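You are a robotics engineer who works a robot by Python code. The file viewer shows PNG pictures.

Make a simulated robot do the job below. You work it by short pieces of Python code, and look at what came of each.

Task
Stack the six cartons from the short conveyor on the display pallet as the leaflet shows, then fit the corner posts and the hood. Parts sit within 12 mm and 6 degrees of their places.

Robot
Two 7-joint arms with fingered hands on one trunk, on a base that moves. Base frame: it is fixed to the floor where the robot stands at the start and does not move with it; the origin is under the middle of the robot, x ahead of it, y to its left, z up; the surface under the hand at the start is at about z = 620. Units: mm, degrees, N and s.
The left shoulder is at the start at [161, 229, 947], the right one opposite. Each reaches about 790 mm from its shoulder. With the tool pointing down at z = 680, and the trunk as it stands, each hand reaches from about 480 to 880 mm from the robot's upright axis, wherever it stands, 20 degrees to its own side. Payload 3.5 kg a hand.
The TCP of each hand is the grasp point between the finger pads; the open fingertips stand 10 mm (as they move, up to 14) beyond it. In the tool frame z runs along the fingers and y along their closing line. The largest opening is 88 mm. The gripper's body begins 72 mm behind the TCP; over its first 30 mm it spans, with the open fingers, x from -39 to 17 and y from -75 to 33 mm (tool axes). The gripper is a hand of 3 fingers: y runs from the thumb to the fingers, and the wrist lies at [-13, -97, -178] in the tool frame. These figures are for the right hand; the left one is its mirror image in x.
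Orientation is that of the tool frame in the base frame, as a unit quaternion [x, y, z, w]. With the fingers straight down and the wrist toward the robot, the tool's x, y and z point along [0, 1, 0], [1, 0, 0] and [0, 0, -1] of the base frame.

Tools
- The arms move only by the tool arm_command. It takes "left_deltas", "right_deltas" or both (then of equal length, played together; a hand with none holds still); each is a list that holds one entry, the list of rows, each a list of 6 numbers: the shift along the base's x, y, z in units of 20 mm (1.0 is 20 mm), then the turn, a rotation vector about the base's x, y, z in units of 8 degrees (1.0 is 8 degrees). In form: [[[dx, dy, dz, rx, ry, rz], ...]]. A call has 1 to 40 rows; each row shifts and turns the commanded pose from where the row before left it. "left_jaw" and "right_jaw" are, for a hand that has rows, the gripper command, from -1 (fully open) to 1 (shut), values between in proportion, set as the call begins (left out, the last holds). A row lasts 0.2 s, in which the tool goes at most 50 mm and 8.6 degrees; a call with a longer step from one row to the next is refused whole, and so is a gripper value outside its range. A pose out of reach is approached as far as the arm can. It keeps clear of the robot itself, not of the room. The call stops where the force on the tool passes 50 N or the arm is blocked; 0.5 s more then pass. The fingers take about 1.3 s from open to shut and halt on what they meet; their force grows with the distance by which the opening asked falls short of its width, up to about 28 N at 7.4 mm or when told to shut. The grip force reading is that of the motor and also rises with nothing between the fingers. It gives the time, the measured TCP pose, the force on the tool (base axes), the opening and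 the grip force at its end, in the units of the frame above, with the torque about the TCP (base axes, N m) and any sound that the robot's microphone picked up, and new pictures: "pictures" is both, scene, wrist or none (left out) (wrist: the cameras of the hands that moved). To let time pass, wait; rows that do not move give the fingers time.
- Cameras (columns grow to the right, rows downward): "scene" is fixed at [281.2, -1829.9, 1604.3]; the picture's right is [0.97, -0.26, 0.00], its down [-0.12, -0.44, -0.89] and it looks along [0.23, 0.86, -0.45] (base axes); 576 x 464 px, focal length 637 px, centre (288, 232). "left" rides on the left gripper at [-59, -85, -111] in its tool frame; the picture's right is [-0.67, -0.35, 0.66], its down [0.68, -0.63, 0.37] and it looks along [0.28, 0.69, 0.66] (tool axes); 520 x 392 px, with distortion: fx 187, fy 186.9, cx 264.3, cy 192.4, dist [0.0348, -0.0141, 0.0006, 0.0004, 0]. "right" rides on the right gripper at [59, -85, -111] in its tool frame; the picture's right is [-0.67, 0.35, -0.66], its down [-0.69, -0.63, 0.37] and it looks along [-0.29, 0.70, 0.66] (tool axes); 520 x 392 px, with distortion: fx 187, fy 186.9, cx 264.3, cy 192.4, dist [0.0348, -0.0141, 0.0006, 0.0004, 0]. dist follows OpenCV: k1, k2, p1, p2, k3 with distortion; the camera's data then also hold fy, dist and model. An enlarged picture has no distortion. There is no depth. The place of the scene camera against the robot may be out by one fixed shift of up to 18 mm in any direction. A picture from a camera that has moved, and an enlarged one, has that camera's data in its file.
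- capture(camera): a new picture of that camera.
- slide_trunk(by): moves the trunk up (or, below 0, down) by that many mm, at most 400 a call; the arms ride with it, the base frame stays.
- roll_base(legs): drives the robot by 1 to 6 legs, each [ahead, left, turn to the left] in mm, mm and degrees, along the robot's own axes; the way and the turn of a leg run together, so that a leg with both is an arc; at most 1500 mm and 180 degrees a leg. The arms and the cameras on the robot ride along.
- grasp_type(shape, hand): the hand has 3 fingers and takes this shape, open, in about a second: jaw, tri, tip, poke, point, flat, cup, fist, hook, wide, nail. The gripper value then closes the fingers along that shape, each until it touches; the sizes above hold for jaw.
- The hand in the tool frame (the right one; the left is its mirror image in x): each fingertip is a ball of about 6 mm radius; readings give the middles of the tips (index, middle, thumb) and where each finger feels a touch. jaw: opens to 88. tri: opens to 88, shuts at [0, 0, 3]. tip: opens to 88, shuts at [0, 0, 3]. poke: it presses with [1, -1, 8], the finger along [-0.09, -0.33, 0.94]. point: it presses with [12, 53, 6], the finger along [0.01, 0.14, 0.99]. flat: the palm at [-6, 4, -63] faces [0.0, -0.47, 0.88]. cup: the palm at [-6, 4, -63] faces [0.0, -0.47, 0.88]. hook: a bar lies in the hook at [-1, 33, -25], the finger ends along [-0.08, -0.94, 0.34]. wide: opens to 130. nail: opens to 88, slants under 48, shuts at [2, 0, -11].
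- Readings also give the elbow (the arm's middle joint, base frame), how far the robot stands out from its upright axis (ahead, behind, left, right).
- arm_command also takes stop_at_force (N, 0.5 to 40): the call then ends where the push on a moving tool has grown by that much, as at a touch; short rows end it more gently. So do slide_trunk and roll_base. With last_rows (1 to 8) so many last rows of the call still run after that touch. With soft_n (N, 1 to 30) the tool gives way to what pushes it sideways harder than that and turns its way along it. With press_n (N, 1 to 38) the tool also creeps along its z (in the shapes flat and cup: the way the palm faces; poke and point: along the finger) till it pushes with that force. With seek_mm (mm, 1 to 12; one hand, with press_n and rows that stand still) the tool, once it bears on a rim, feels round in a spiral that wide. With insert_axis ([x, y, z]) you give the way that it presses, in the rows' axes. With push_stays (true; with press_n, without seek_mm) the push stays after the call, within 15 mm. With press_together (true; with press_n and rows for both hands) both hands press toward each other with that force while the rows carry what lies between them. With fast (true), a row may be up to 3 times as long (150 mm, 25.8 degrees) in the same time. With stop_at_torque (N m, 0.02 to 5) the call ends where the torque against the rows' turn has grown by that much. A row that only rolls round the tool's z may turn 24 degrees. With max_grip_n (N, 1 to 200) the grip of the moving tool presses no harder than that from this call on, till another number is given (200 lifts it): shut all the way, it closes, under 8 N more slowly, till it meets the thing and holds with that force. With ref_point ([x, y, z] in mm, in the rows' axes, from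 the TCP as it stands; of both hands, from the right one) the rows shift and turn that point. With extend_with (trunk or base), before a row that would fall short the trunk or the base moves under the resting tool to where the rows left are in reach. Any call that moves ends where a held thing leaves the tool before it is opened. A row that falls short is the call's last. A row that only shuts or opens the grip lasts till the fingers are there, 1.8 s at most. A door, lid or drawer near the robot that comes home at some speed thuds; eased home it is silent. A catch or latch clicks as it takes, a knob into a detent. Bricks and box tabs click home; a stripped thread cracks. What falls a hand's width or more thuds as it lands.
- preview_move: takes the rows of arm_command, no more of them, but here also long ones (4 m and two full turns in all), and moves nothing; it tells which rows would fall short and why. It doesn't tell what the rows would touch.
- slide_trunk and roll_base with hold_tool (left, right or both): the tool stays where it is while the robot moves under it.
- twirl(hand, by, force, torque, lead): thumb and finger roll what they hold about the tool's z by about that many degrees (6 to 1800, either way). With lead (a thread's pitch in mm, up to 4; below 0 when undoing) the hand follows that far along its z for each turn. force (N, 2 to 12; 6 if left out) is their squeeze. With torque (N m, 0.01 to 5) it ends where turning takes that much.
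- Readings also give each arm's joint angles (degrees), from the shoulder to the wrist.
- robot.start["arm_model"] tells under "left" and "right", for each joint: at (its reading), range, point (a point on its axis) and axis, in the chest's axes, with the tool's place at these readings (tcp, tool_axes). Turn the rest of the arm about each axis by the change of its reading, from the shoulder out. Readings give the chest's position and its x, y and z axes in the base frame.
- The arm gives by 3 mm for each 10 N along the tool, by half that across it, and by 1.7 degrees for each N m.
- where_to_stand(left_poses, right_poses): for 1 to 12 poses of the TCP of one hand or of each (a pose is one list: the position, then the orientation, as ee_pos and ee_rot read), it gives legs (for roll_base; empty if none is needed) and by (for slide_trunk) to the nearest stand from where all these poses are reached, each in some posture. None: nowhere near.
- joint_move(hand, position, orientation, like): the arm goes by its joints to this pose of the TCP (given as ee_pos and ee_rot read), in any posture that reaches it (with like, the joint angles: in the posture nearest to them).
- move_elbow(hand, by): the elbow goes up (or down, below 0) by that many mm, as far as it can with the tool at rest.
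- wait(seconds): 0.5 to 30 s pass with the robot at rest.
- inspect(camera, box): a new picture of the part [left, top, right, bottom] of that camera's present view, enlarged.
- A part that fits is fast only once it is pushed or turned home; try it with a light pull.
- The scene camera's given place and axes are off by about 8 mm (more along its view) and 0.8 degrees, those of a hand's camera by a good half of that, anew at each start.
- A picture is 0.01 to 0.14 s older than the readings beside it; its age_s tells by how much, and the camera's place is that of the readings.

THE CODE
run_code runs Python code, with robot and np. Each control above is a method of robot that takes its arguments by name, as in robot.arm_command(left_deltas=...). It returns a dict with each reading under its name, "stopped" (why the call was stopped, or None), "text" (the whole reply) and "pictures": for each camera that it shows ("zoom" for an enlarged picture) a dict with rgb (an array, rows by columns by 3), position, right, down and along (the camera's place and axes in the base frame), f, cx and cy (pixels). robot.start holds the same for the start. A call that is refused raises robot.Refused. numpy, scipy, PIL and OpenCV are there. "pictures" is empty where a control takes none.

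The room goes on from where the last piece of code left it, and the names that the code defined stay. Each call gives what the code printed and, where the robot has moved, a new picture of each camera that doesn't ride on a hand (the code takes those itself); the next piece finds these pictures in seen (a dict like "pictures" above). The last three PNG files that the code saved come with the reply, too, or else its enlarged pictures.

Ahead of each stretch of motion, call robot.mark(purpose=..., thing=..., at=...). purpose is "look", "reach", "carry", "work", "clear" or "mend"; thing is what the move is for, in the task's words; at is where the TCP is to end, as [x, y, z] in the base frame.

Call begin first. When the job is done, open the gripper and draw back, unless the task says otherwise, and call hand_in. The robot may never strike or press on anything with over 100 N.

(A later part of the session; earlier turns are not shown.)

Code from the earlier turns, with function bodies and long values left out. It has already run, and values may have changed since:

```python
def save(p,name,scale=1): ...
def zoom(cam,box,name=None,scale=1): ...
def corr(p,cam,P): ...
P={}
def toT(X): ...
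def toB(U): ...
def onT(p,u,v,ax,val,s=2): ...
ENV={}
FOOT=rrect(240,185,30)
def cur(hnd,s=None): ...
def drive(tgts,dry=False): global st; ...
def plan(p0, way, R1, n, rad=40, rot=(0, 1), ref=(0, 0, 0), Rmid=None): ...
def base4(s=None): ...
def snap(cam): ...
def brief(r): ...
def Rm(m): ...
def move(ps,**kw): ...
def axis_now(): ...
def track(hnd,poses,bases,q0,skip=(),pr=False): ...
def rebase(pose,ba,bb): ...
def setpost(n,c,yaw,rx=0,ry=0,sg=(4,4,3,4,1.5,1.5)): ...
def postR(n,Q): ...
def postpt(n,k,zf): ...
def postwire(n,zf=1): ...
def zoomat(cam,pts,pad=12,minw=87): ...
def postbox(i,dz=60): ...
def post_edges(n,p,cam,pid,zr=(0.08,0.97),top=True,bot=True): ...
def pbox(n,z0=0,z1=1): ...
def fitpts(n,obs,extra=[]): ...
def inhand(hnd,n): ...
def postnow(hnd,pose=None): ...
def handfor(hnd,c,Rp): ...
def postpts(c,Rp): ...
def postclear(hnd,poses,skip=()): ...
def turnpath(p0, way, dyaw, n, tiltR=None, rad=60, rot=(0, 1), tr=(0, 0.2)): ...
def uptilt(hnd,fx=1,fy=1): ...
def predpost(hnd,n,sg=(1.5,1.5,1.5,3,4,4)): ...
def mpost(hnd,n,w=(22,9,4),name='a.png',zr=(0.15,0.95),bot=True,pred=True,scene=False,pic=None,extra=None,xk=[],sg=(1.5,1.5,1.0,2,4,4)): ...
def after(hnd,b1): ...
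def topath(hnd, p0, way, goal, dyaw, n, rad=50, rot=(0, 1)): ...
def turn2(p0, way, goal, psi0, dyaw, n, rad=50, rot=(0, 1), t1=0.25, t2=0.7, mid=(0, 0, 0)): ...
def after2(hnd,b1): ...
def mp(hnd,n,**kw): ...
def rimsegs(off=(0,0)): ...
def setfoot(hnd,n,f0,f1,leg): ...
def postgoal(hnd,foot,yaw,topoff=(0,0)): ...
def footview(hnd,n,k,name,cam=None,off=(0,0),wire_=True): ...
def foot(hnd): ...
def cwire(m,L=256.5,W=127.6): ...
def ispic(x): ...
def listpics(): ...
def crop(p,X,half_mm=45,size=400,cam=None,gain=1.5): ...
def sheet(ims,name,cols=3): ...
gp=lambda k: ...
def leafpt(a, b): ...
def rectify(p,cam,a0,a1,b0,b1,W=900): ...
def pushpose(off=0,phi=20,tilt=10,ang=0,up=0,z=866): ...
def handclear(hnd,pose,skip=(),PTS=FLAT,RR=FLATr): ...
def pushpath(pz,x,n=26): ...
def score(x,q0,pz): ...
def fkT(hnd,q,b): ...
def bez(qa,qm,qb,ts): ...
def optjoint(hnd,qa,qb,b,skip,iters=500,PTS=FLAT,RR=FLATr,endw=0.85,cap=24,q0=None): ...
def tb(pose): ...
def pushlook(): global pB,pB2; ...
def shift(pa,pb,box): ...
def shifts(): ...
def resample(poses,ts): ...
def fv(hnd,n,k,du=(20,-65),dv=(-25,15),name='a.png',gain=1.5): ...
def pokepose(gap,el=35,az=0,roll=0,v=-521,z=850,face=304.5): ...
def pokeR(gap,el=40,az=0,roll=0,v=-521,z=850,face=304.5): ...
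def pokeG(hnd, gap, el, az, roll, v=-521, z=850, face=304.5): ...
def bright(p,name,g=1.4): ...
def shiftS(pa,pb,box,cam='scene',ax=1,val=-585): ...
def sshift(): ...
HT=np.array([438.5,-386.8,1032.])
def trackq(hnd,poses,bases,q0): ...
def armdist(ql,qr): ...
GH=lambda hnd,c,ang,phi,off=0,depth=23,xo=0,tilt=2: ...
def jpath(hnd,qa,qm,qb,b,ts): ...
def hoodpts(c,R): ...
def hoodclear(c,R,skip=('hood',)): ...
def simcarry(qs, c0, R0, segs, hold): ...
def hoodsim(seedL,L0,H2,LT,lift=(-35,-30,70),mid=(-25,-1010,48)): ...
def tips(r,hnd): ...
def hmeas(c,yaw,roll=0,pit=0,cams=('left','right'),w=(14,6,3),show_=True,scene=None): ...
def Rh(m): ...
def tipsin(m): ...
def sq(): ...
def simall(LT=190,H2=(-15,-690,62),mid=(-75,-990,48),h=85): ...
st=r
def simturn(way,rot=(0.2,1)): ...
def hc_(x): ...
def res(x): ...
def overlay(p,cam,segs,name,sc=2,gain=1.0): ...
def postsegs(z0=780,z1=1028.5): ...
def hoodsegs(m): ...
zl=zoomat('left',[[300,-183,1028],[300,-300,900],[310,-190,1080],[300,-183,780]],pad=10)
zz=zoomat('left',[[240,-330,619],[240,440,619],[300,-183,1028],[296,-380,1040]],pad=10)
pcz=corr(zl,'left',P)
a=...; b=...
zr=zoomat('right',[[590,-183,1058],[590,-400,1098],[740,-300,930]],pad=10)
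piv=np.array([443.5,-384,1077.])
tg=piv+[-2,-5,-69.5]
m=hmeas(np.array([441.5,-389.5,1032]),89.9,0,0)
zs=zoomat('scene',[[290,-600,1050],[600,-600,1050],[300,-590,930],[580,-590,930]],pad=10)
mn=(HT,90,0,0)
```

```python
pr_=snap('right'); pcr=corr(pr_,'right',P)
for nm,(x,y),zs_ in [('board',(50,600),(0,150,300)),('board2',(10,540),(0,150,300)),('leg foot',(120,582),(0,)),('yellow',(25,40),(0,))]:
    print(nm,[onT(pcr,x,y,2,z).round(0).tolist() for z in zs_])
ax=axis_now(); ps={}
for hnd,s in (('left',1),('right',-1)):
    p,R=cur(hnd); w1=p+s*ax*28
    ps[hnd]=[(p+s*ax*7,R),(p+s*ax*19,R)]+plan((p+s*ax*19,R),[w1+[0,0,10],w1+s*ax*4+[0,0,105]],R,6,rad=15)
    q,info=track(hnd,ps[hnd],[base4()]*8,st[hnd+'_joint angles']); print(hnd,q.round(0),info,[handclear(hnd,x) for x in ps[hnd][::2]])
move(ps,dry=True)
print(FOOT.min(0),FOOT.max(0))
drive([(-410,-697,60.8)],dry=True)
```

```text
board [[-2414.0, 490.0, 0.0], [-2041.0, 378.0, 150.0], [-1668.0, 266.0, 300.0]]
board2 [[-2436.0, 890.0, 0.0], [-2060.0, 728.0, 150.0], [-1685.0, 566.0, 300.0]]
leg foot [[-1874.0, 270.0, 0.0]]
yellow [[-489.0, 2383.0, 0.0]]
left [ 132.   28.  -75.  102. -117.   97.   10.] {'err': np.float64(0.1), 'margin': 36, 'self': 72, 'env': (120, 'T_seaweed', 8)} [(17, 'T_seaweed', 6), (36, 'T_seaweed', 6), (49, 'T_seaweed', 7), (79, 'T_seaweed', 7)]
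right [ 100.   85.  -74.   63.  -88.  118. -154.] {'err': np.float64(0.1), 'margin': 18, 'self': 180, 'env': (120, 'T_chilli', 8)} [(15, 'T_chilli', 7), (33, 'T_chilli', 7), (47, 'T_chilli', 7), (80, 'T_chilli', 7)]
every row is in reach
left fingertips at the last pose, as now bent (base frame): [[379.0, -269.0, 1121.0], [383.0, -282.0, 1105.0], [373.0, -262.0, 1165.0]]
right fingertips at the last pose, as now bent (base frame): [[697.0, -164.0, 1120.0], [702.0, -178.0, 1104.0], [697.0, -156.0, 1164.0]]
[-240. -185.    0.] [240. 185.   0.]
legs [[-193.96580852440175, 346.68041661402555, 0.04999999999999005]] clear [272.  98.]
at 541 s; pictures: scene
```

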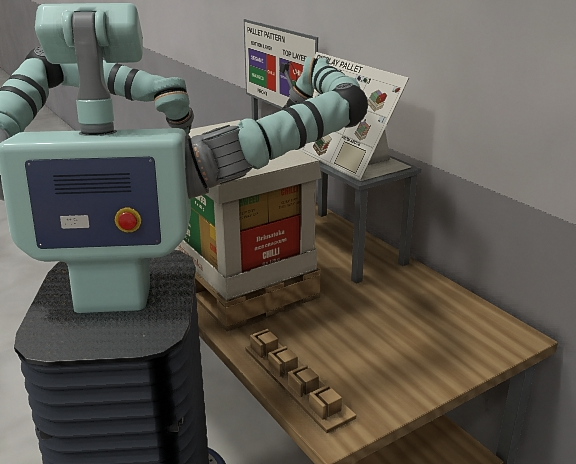

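```python
ps={}
for hnd,s in (('left',1),('right',-1)):
    p,R=cur(hnd)
    ps[hnd]=[(p+s*ax*10,R),(p+s*ax*24,R)]+plan((p+s*ax*24,R),[p+s*ax*38+[0,0,8],p+s*ax*40+[0,0,100]],R,6,rad=12)
robot.mark(purpose='clear',thing='hood',at=toB(ps['right'][-1][0]+ax*10).tolist())
r=move(ps,left_jaw=-1,right_jaw=-1)
print([toT(x).round(0) for h in ('left','right') for x in tips(st,h)])
m=hmeas(np.array([441.5,-388,1033]),89.7,0,0)
```

```text
stopped: None t 544.0 base [ -12.7 -697.    60.8] trunk [-230.0, 225.0]
  left [ 314.4 -412.5 1170.1] F [-0.8  0.6  0.7] q [ 128.   29.  -75.  106. -120.   93.   14.] op 0.0 0.1
  right [ 557.5 -414.6 1168.8] F [ 0.4  0.6 -0.3] q [  96.   83.  -74.   62.  -86.  118. -155.] op 0.0 0.1
   err left [7.7 2.3 0.4] [-0.  -2.7 -1. ]
   err right [-12.1   4.4  -4. ] [-0.2  2.9  1. ]
[array([ 264., -379., 1116.]), array([ 261., -393., 1100.]), array([ 258., -370., 1159.]), array([ 613., -382., 1113.]), array([ 611., -397., 1097.]), array([ 613., -375., 1158.])]
edges 6 of 6 median |res| 0.31 outliers []
h_u=439.5±1.5 h_v=-387.6±1.1 h_w=1033.0±0.8 h_yaw=89.6±0.2 h_roll=0.0±0.3 h_pit=-0.1±0.2
at 544 s; pictures: scene, a.png, b.png
```

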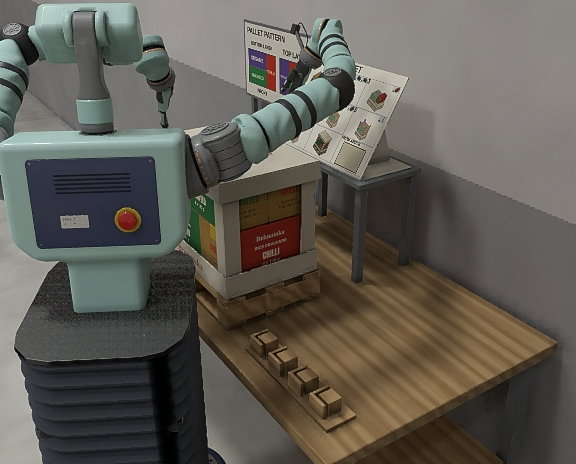

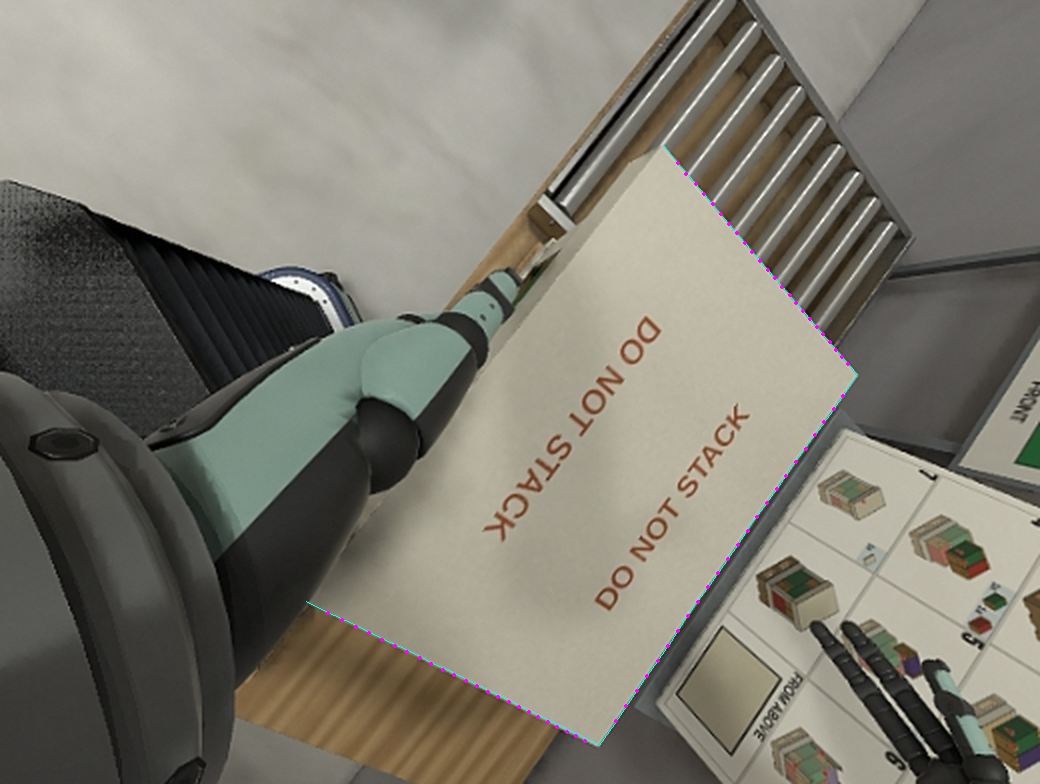

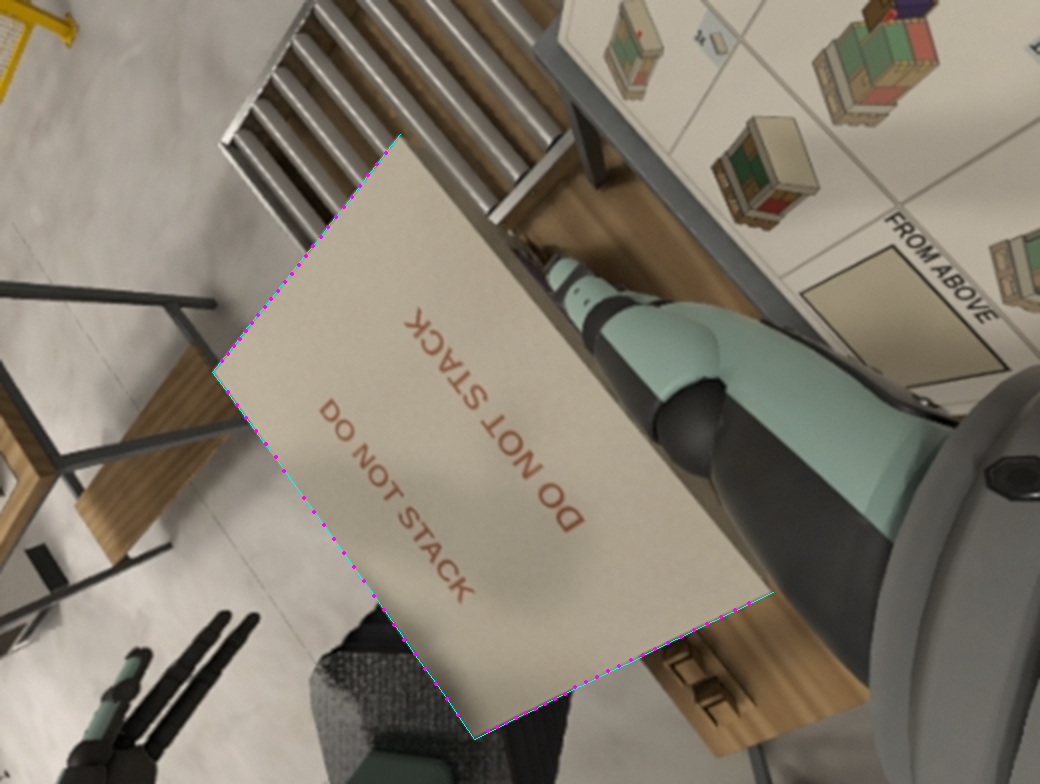

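```python
robot.mark(purpose='clear',thing='hood',at=toB(cur('right')[0]+[-430,40,0]).tolist())
r=drive([(-443,-657,60.8)])
zs=zoomat('scene',[[290,-600,1050],[600,-600,1050],[290,-170,1050],[590,-170,1050],[290,-600,619],[590,-600,619],[290,-170,619]],pad=14); save(zs,'a.png',2)
save(snap('left'),'b.png',2); save(snap('right'),'c.png',2)
```

```text
legs [[-175.16937931232204, 395.0094391525013, 0.04999999999999005]] clear [276. 100.]
stopped: None t 547.1 base [-439.6 -659.1   61.1] trunk [-230.0, 224.0]
  left [-117.5 -374.8 1168.7] F [-0.1  1.  -0.3] q [ 128.   29.  -75.  106. -120.   93.   14.] op 0.0 0.1
  right [ 126.2 -377.5 1170.3] F [-0.1  0.6  0.5] q [  96.   83.  -74.   62.  -86.  118. -155.] op 0.0 0.1
at 547 s; pictures: scene, a.png, b.png, c.png
```

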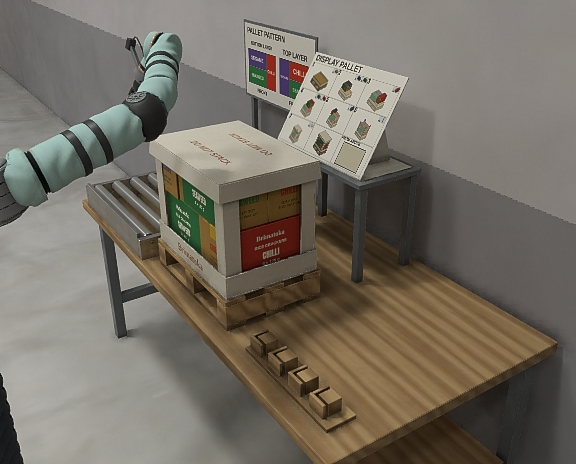

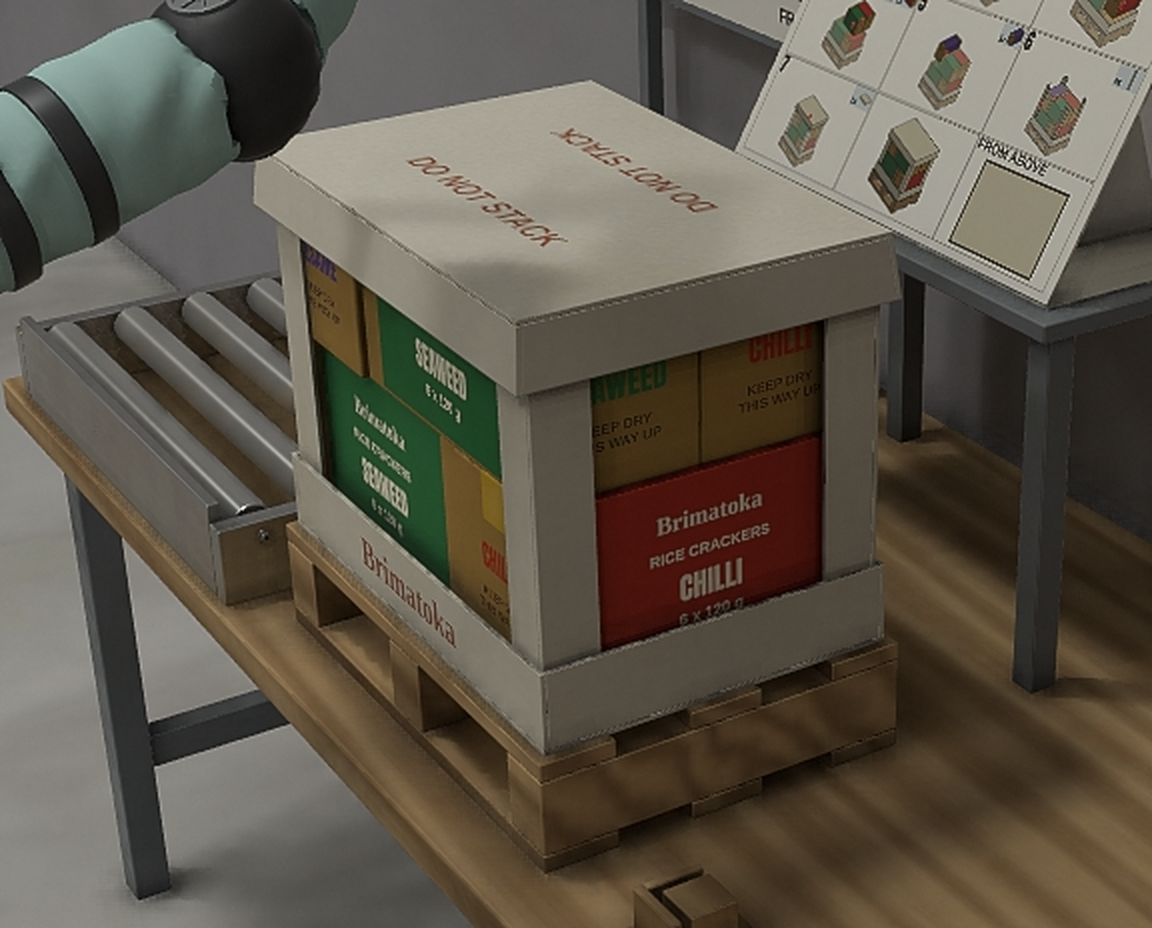

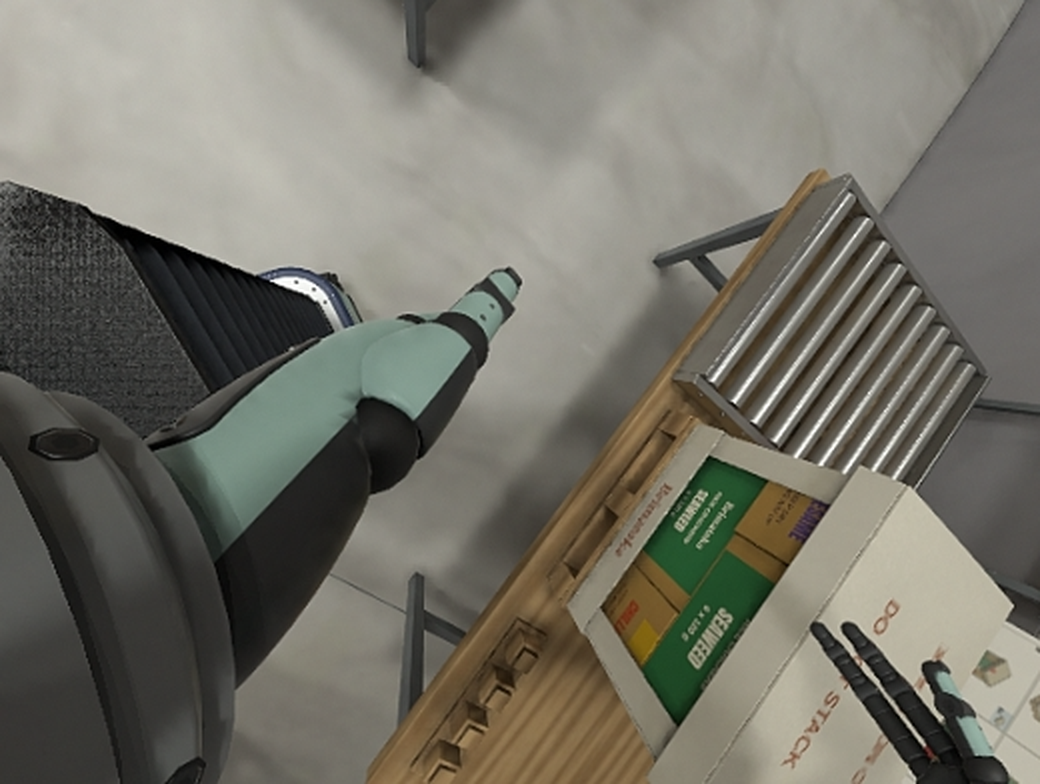

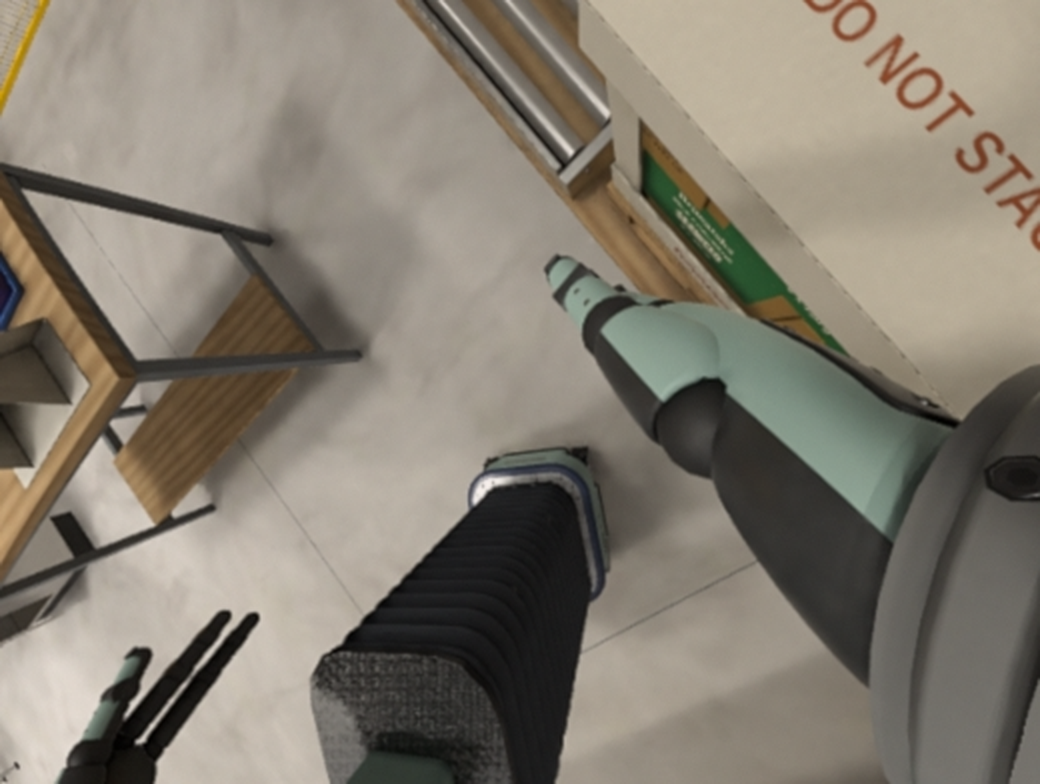

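```python
z1=zoom('scene',[238,14,418,190]); save(z1,'a.png',2)
z2=zoomat('left',[[300,-180,1035],[300,-595,1035],[297,-180,720],[297,-595,720]],pad=6); 
def boxfront(n):
    lo,hi=ENV[n]; u=lo[0]
    c=[[u,lo[1],lo[2]],[u,hi[1],lo[2]],[u,hi[1],hi[2]],[u,lo[1],hi[2]]]
    return [(c[i],c[(i+1)%4],'magenta') for i in range(4)]
overlay(z2,'left',sum([boxfront(n) for n in ('B_seaweed','B_chilli','T_seaweed','T_sesame')],[])+hoodsegs(m)+postsegs()[:5],'b.png',gain=1.3)
z3=zoom('scene',[300,122,344,162]); save(z3,'c.png',2)
print(st['text'])
```

```text
time_s: 547.1
left_ee_pos: [12.0, -392.6, 1168.7]
left_ee_rot: [0.618, -0.57, 0.175, -0.512]
left_ft_force: [-0.4, 0.9, -0.3]
left_ft_torque: [0.04, 0.03, 0.03]
left_opening: 0.0
left_grip_force: 0.1
left_shape: flat
left_fingertips: [[-10.3, 78.7, -17.6], [8.7, 89.0, -15.7], [-34.2, 48.2, -40.1]]
left_joint angles: [128.1, 29.0, -74.8, 105.7, -120.1, 93.1, 13.8]
left_elbow: [-352.4, -411.9, 1338.2]
right_ee_pos: [243.1, -315.2, 1170.3]
right_ee_rot: [0.408, 0.731, -0.329, -0.437]
right_ft_force: [-0.3, 0.5, 0.5]
right_ft_torque: [-0.02, 0.04, -0.01]
right_opening: 0.0
right_grip_force: 0.1
right_shape: flat
right_fingertips: [[10.6, 81.6, -21.4], [-8.8, 89.6, -15.4], [34.1, 46.4, -38.5]]
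right_joint angles: [96.4, 83.4, -73.5, 62.5, -85.8, 117.9, -155.0]
right_elbow: [312.5, -623.9, 1247.1]
trunk travel left (down, up): [-230.0, 224.0]
robot x, y, heading: [-199.1, -766.8, 80.2]
stands out: [594.0, 255.0, 296.0, 559.0]
chest position: [-197.1, -752.1, 1152.4]
chest axes: [[0.1671, 0.9764, -0.1365], [-0.9856, 0.1688, 0.0009], [0.0239, 0.1344, 0.9906]]
stops so far: 2, the hardest at 59 N
at 547 s; pictures: a.png, b.png, c.png
```

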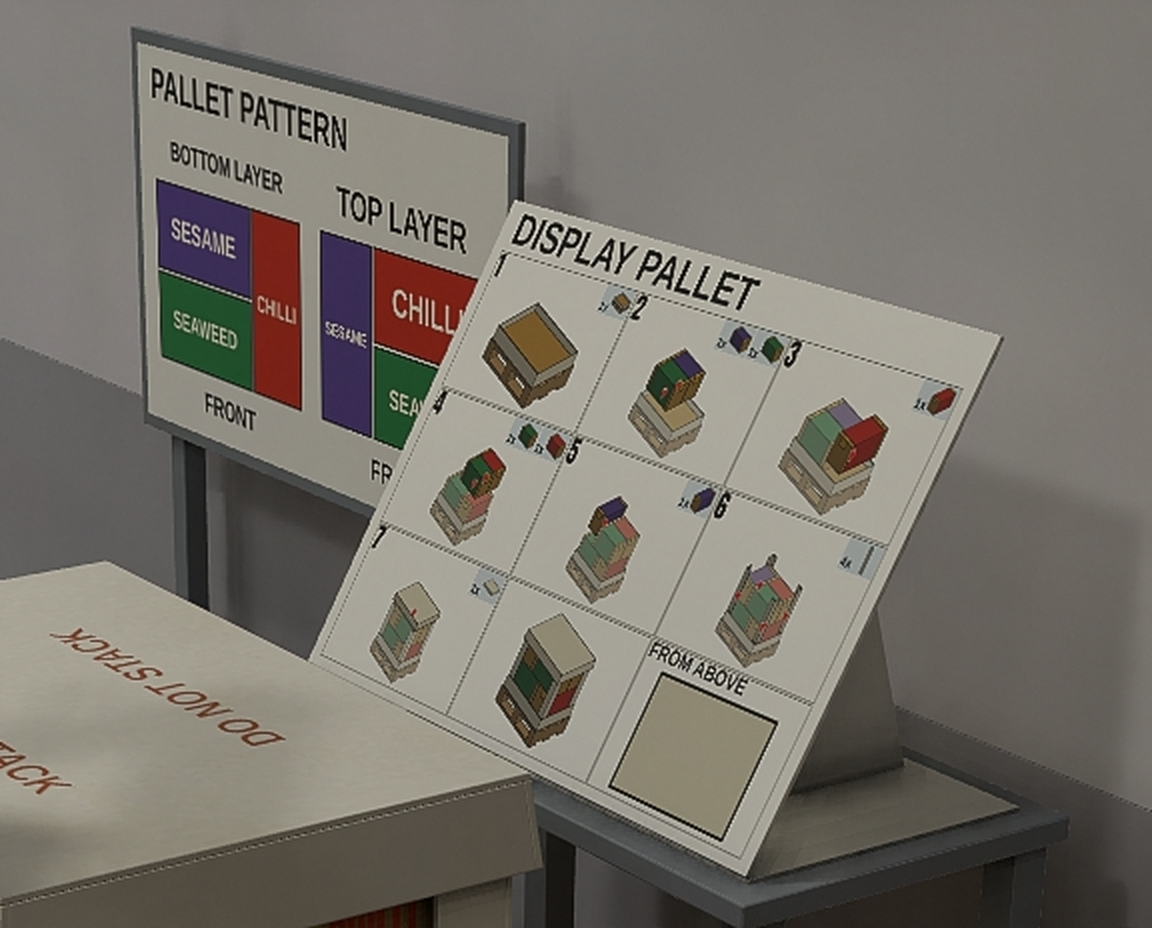

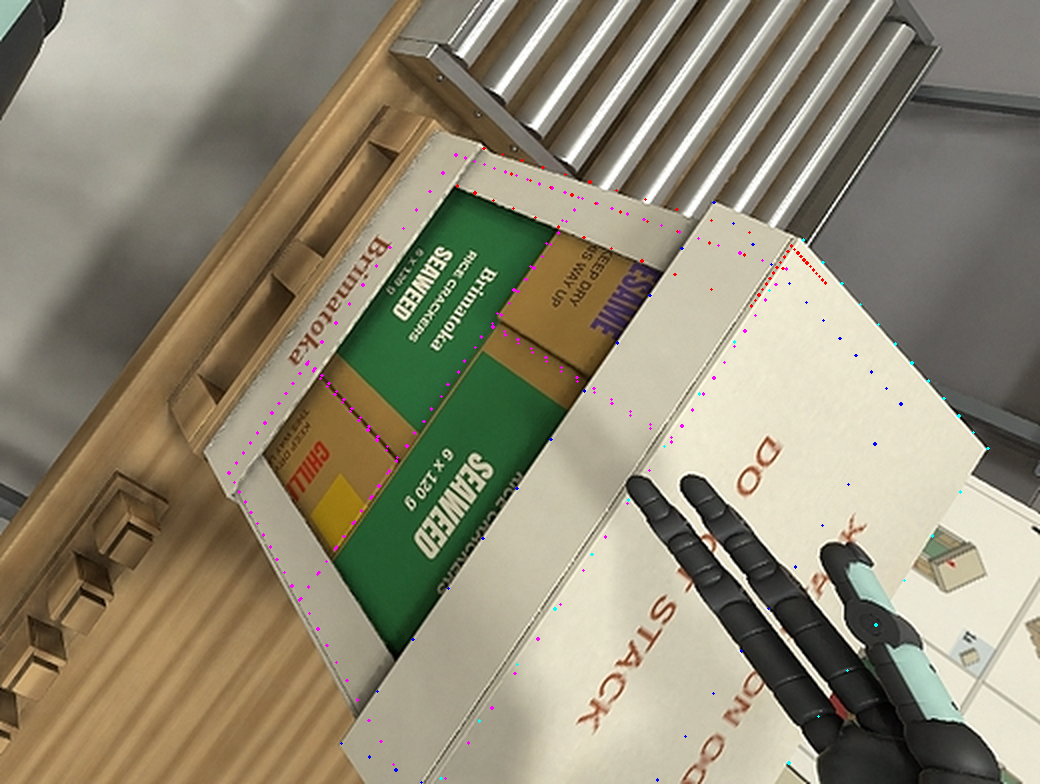

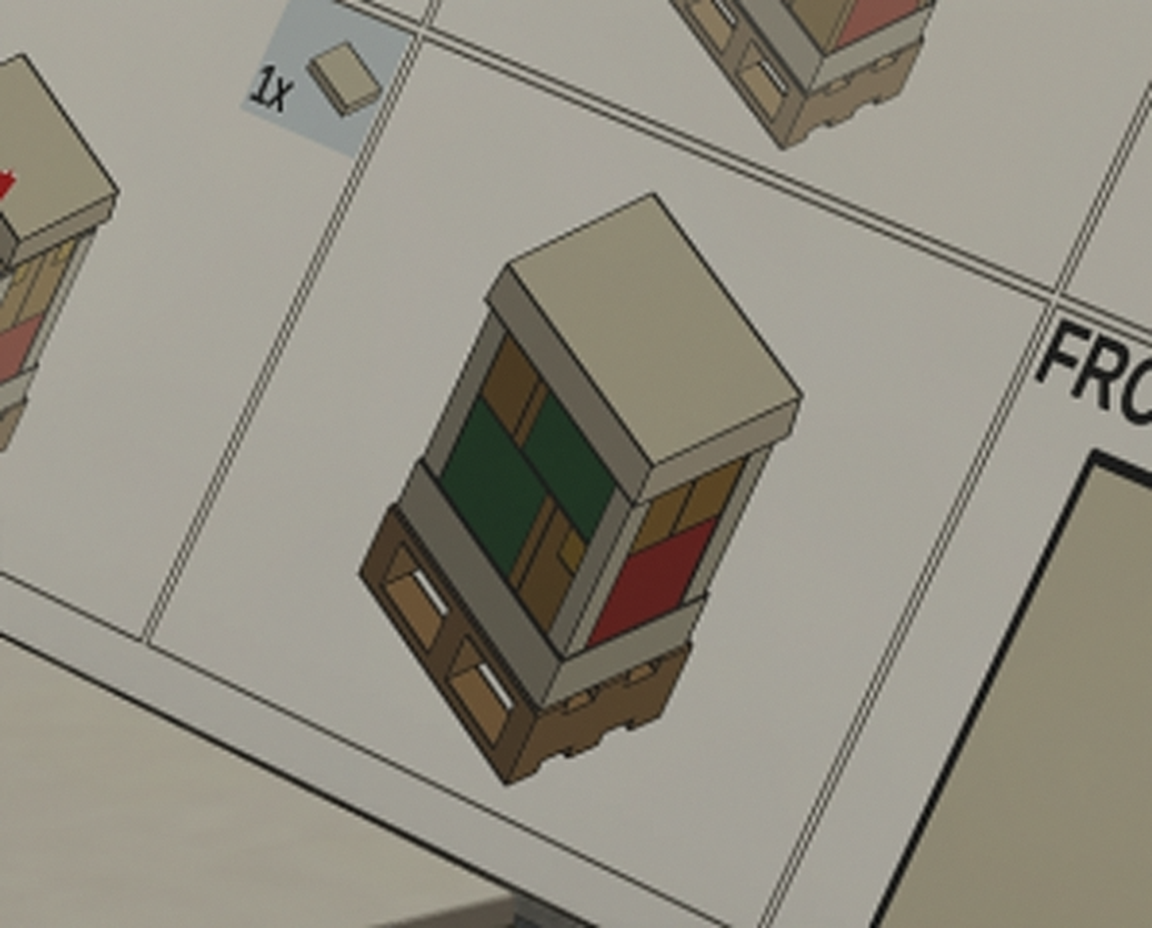

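```python
z4=zoomat('left',[[308,-230,990],[308,-545,990],[297,-180,770],[297,-595,770]],pad=4); bright(z4,'a.png') if False else save(z4,'a.png',2)
pc2=corr(z2,'left',P)
for nm,(x,y),u in [('top seam low',(499,319),309),('top seam high',(585,376),309),('bottom seam top',(398,461),308.5),('bottom seam low',(320,375),308.5),('tray FL top',(482,147),297.3),('tray FR top',(233,494),297.3),('FL flange edge low',(456,187),300.5),('FL flange edge high',(660,268),300.5),('FR flange edge low',(262,457),300.5),('FR flange edge high',(396,657),300.5),('hood rim FL',(714,202),290.5),('hood rim FR',(341,743),290.5)]:
    print(nm,onT(pc2,x,y,0,u).round(1))
z5=zoomat('scene',[[300,-183,1000],[300,-590,1000],[300,-183,770],[300,-590,770],[576,-590,1000]],pad=4)
overlay(z5,'scene',sum([boxfront(n) for n in ('B_seaweed','B_chilli','T_seaweed','T_sesame')],[]),'b.png',gain=1.5)
```

```text
top seam low [ 309.  -316.3  890. ]
top seam high [ 309.  -318.3  967.4]
bottom seam top [ 308.5 -454.5  888.8]
bottom seam low [ 308.5 -453.6  770.5]
tray FL top [ 297.3 -184.3  782. ]
tray FR top [ 297.3 -587.2  780.4]
FL flange edge low [ 300.5 -230.5  781.2]
FL flange edge high [ 300.5 -228.4  974.1]
FR flange edge low [ 300.5 -544.9  779.6]
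FR flange edge high [ 300.5 -541.9  974.3]
hood rim FL [ 290.5 -174.2  985.6]
hood rim FR [ 290.5 -600.2  982.7]
at 547 s; pictures: a.png, b.png
```

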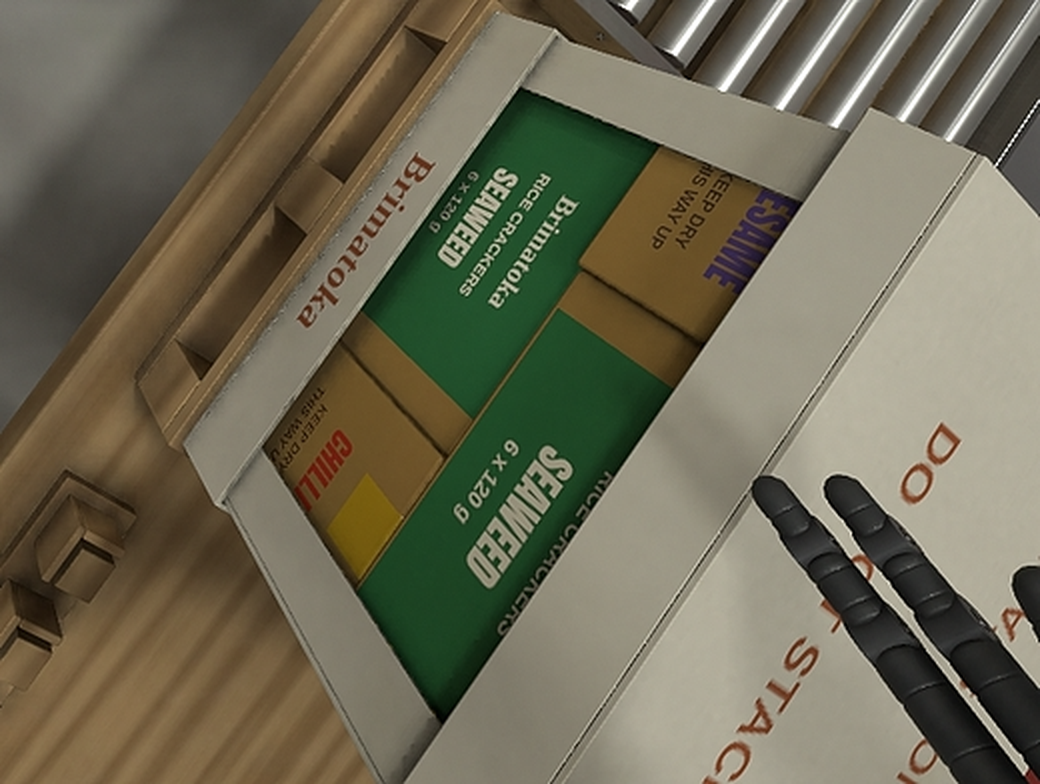

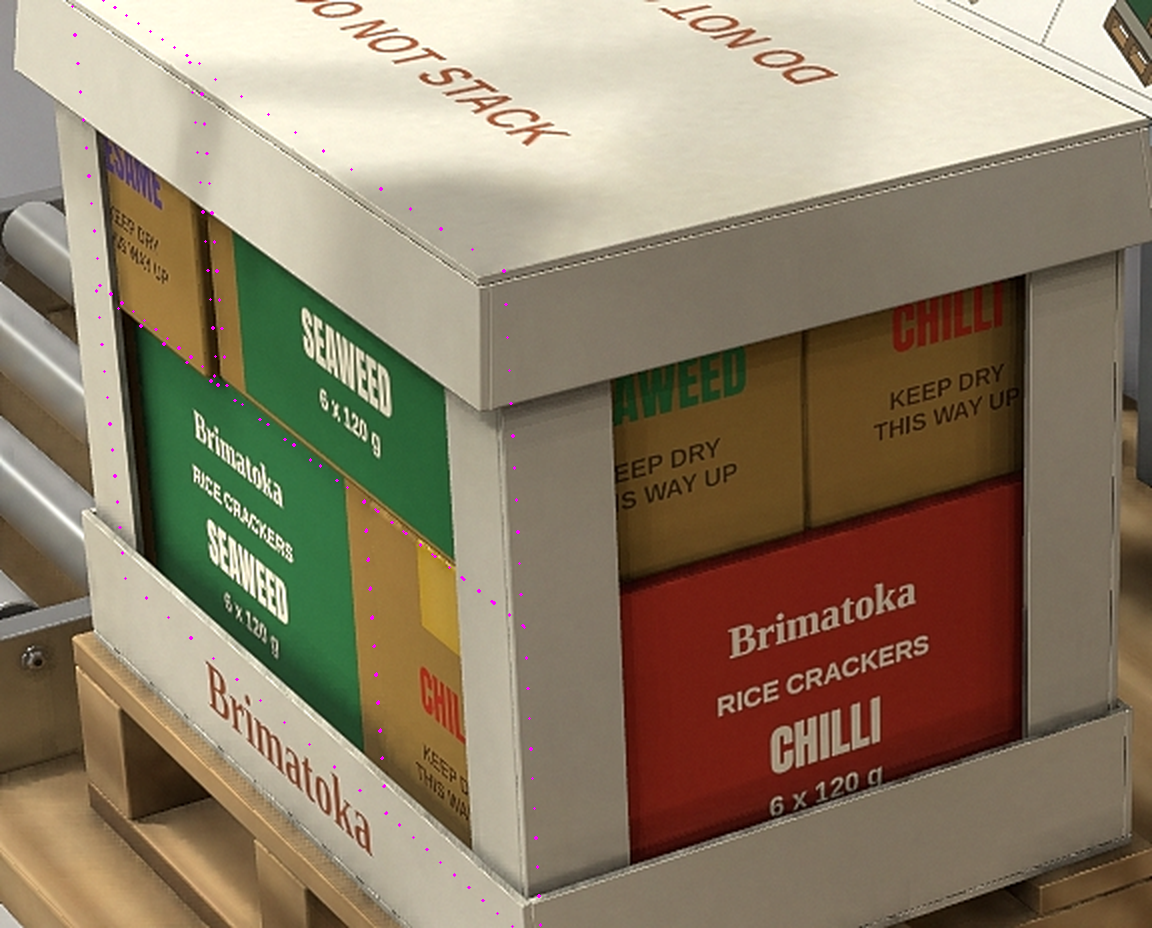

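```python
robot.mark(purpose='clear',thing='hood',at=list(st['right_ee_pos']))
for h in ('left','right'):
    r=robot.grasp_type(shape='jaw',hand=h); st=r
brief(r)
```

```text
stopped: None t 549.1 base [-439.5 -659.1   61.1] trunk [-230.0, 224.0]
  left [-115.9 -373.6 1170.5] F [0.3 0.8 0.7] q [ 128.   29.  -75.  106. -120.   93.   14.] op 81.7 0.0
  right [ 129.6 -377.5 1170.3] F [-0.1 -0.2 -0.2] q [  96.   83.  -74.   62.  -86.  118. -155.] op 84.1 0.0
at 549 s; pictures: scene
```

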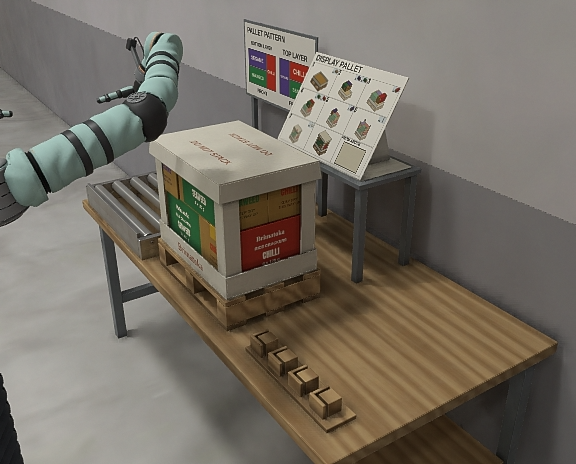

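Request:
hand_in()

```text
Handed in.
```

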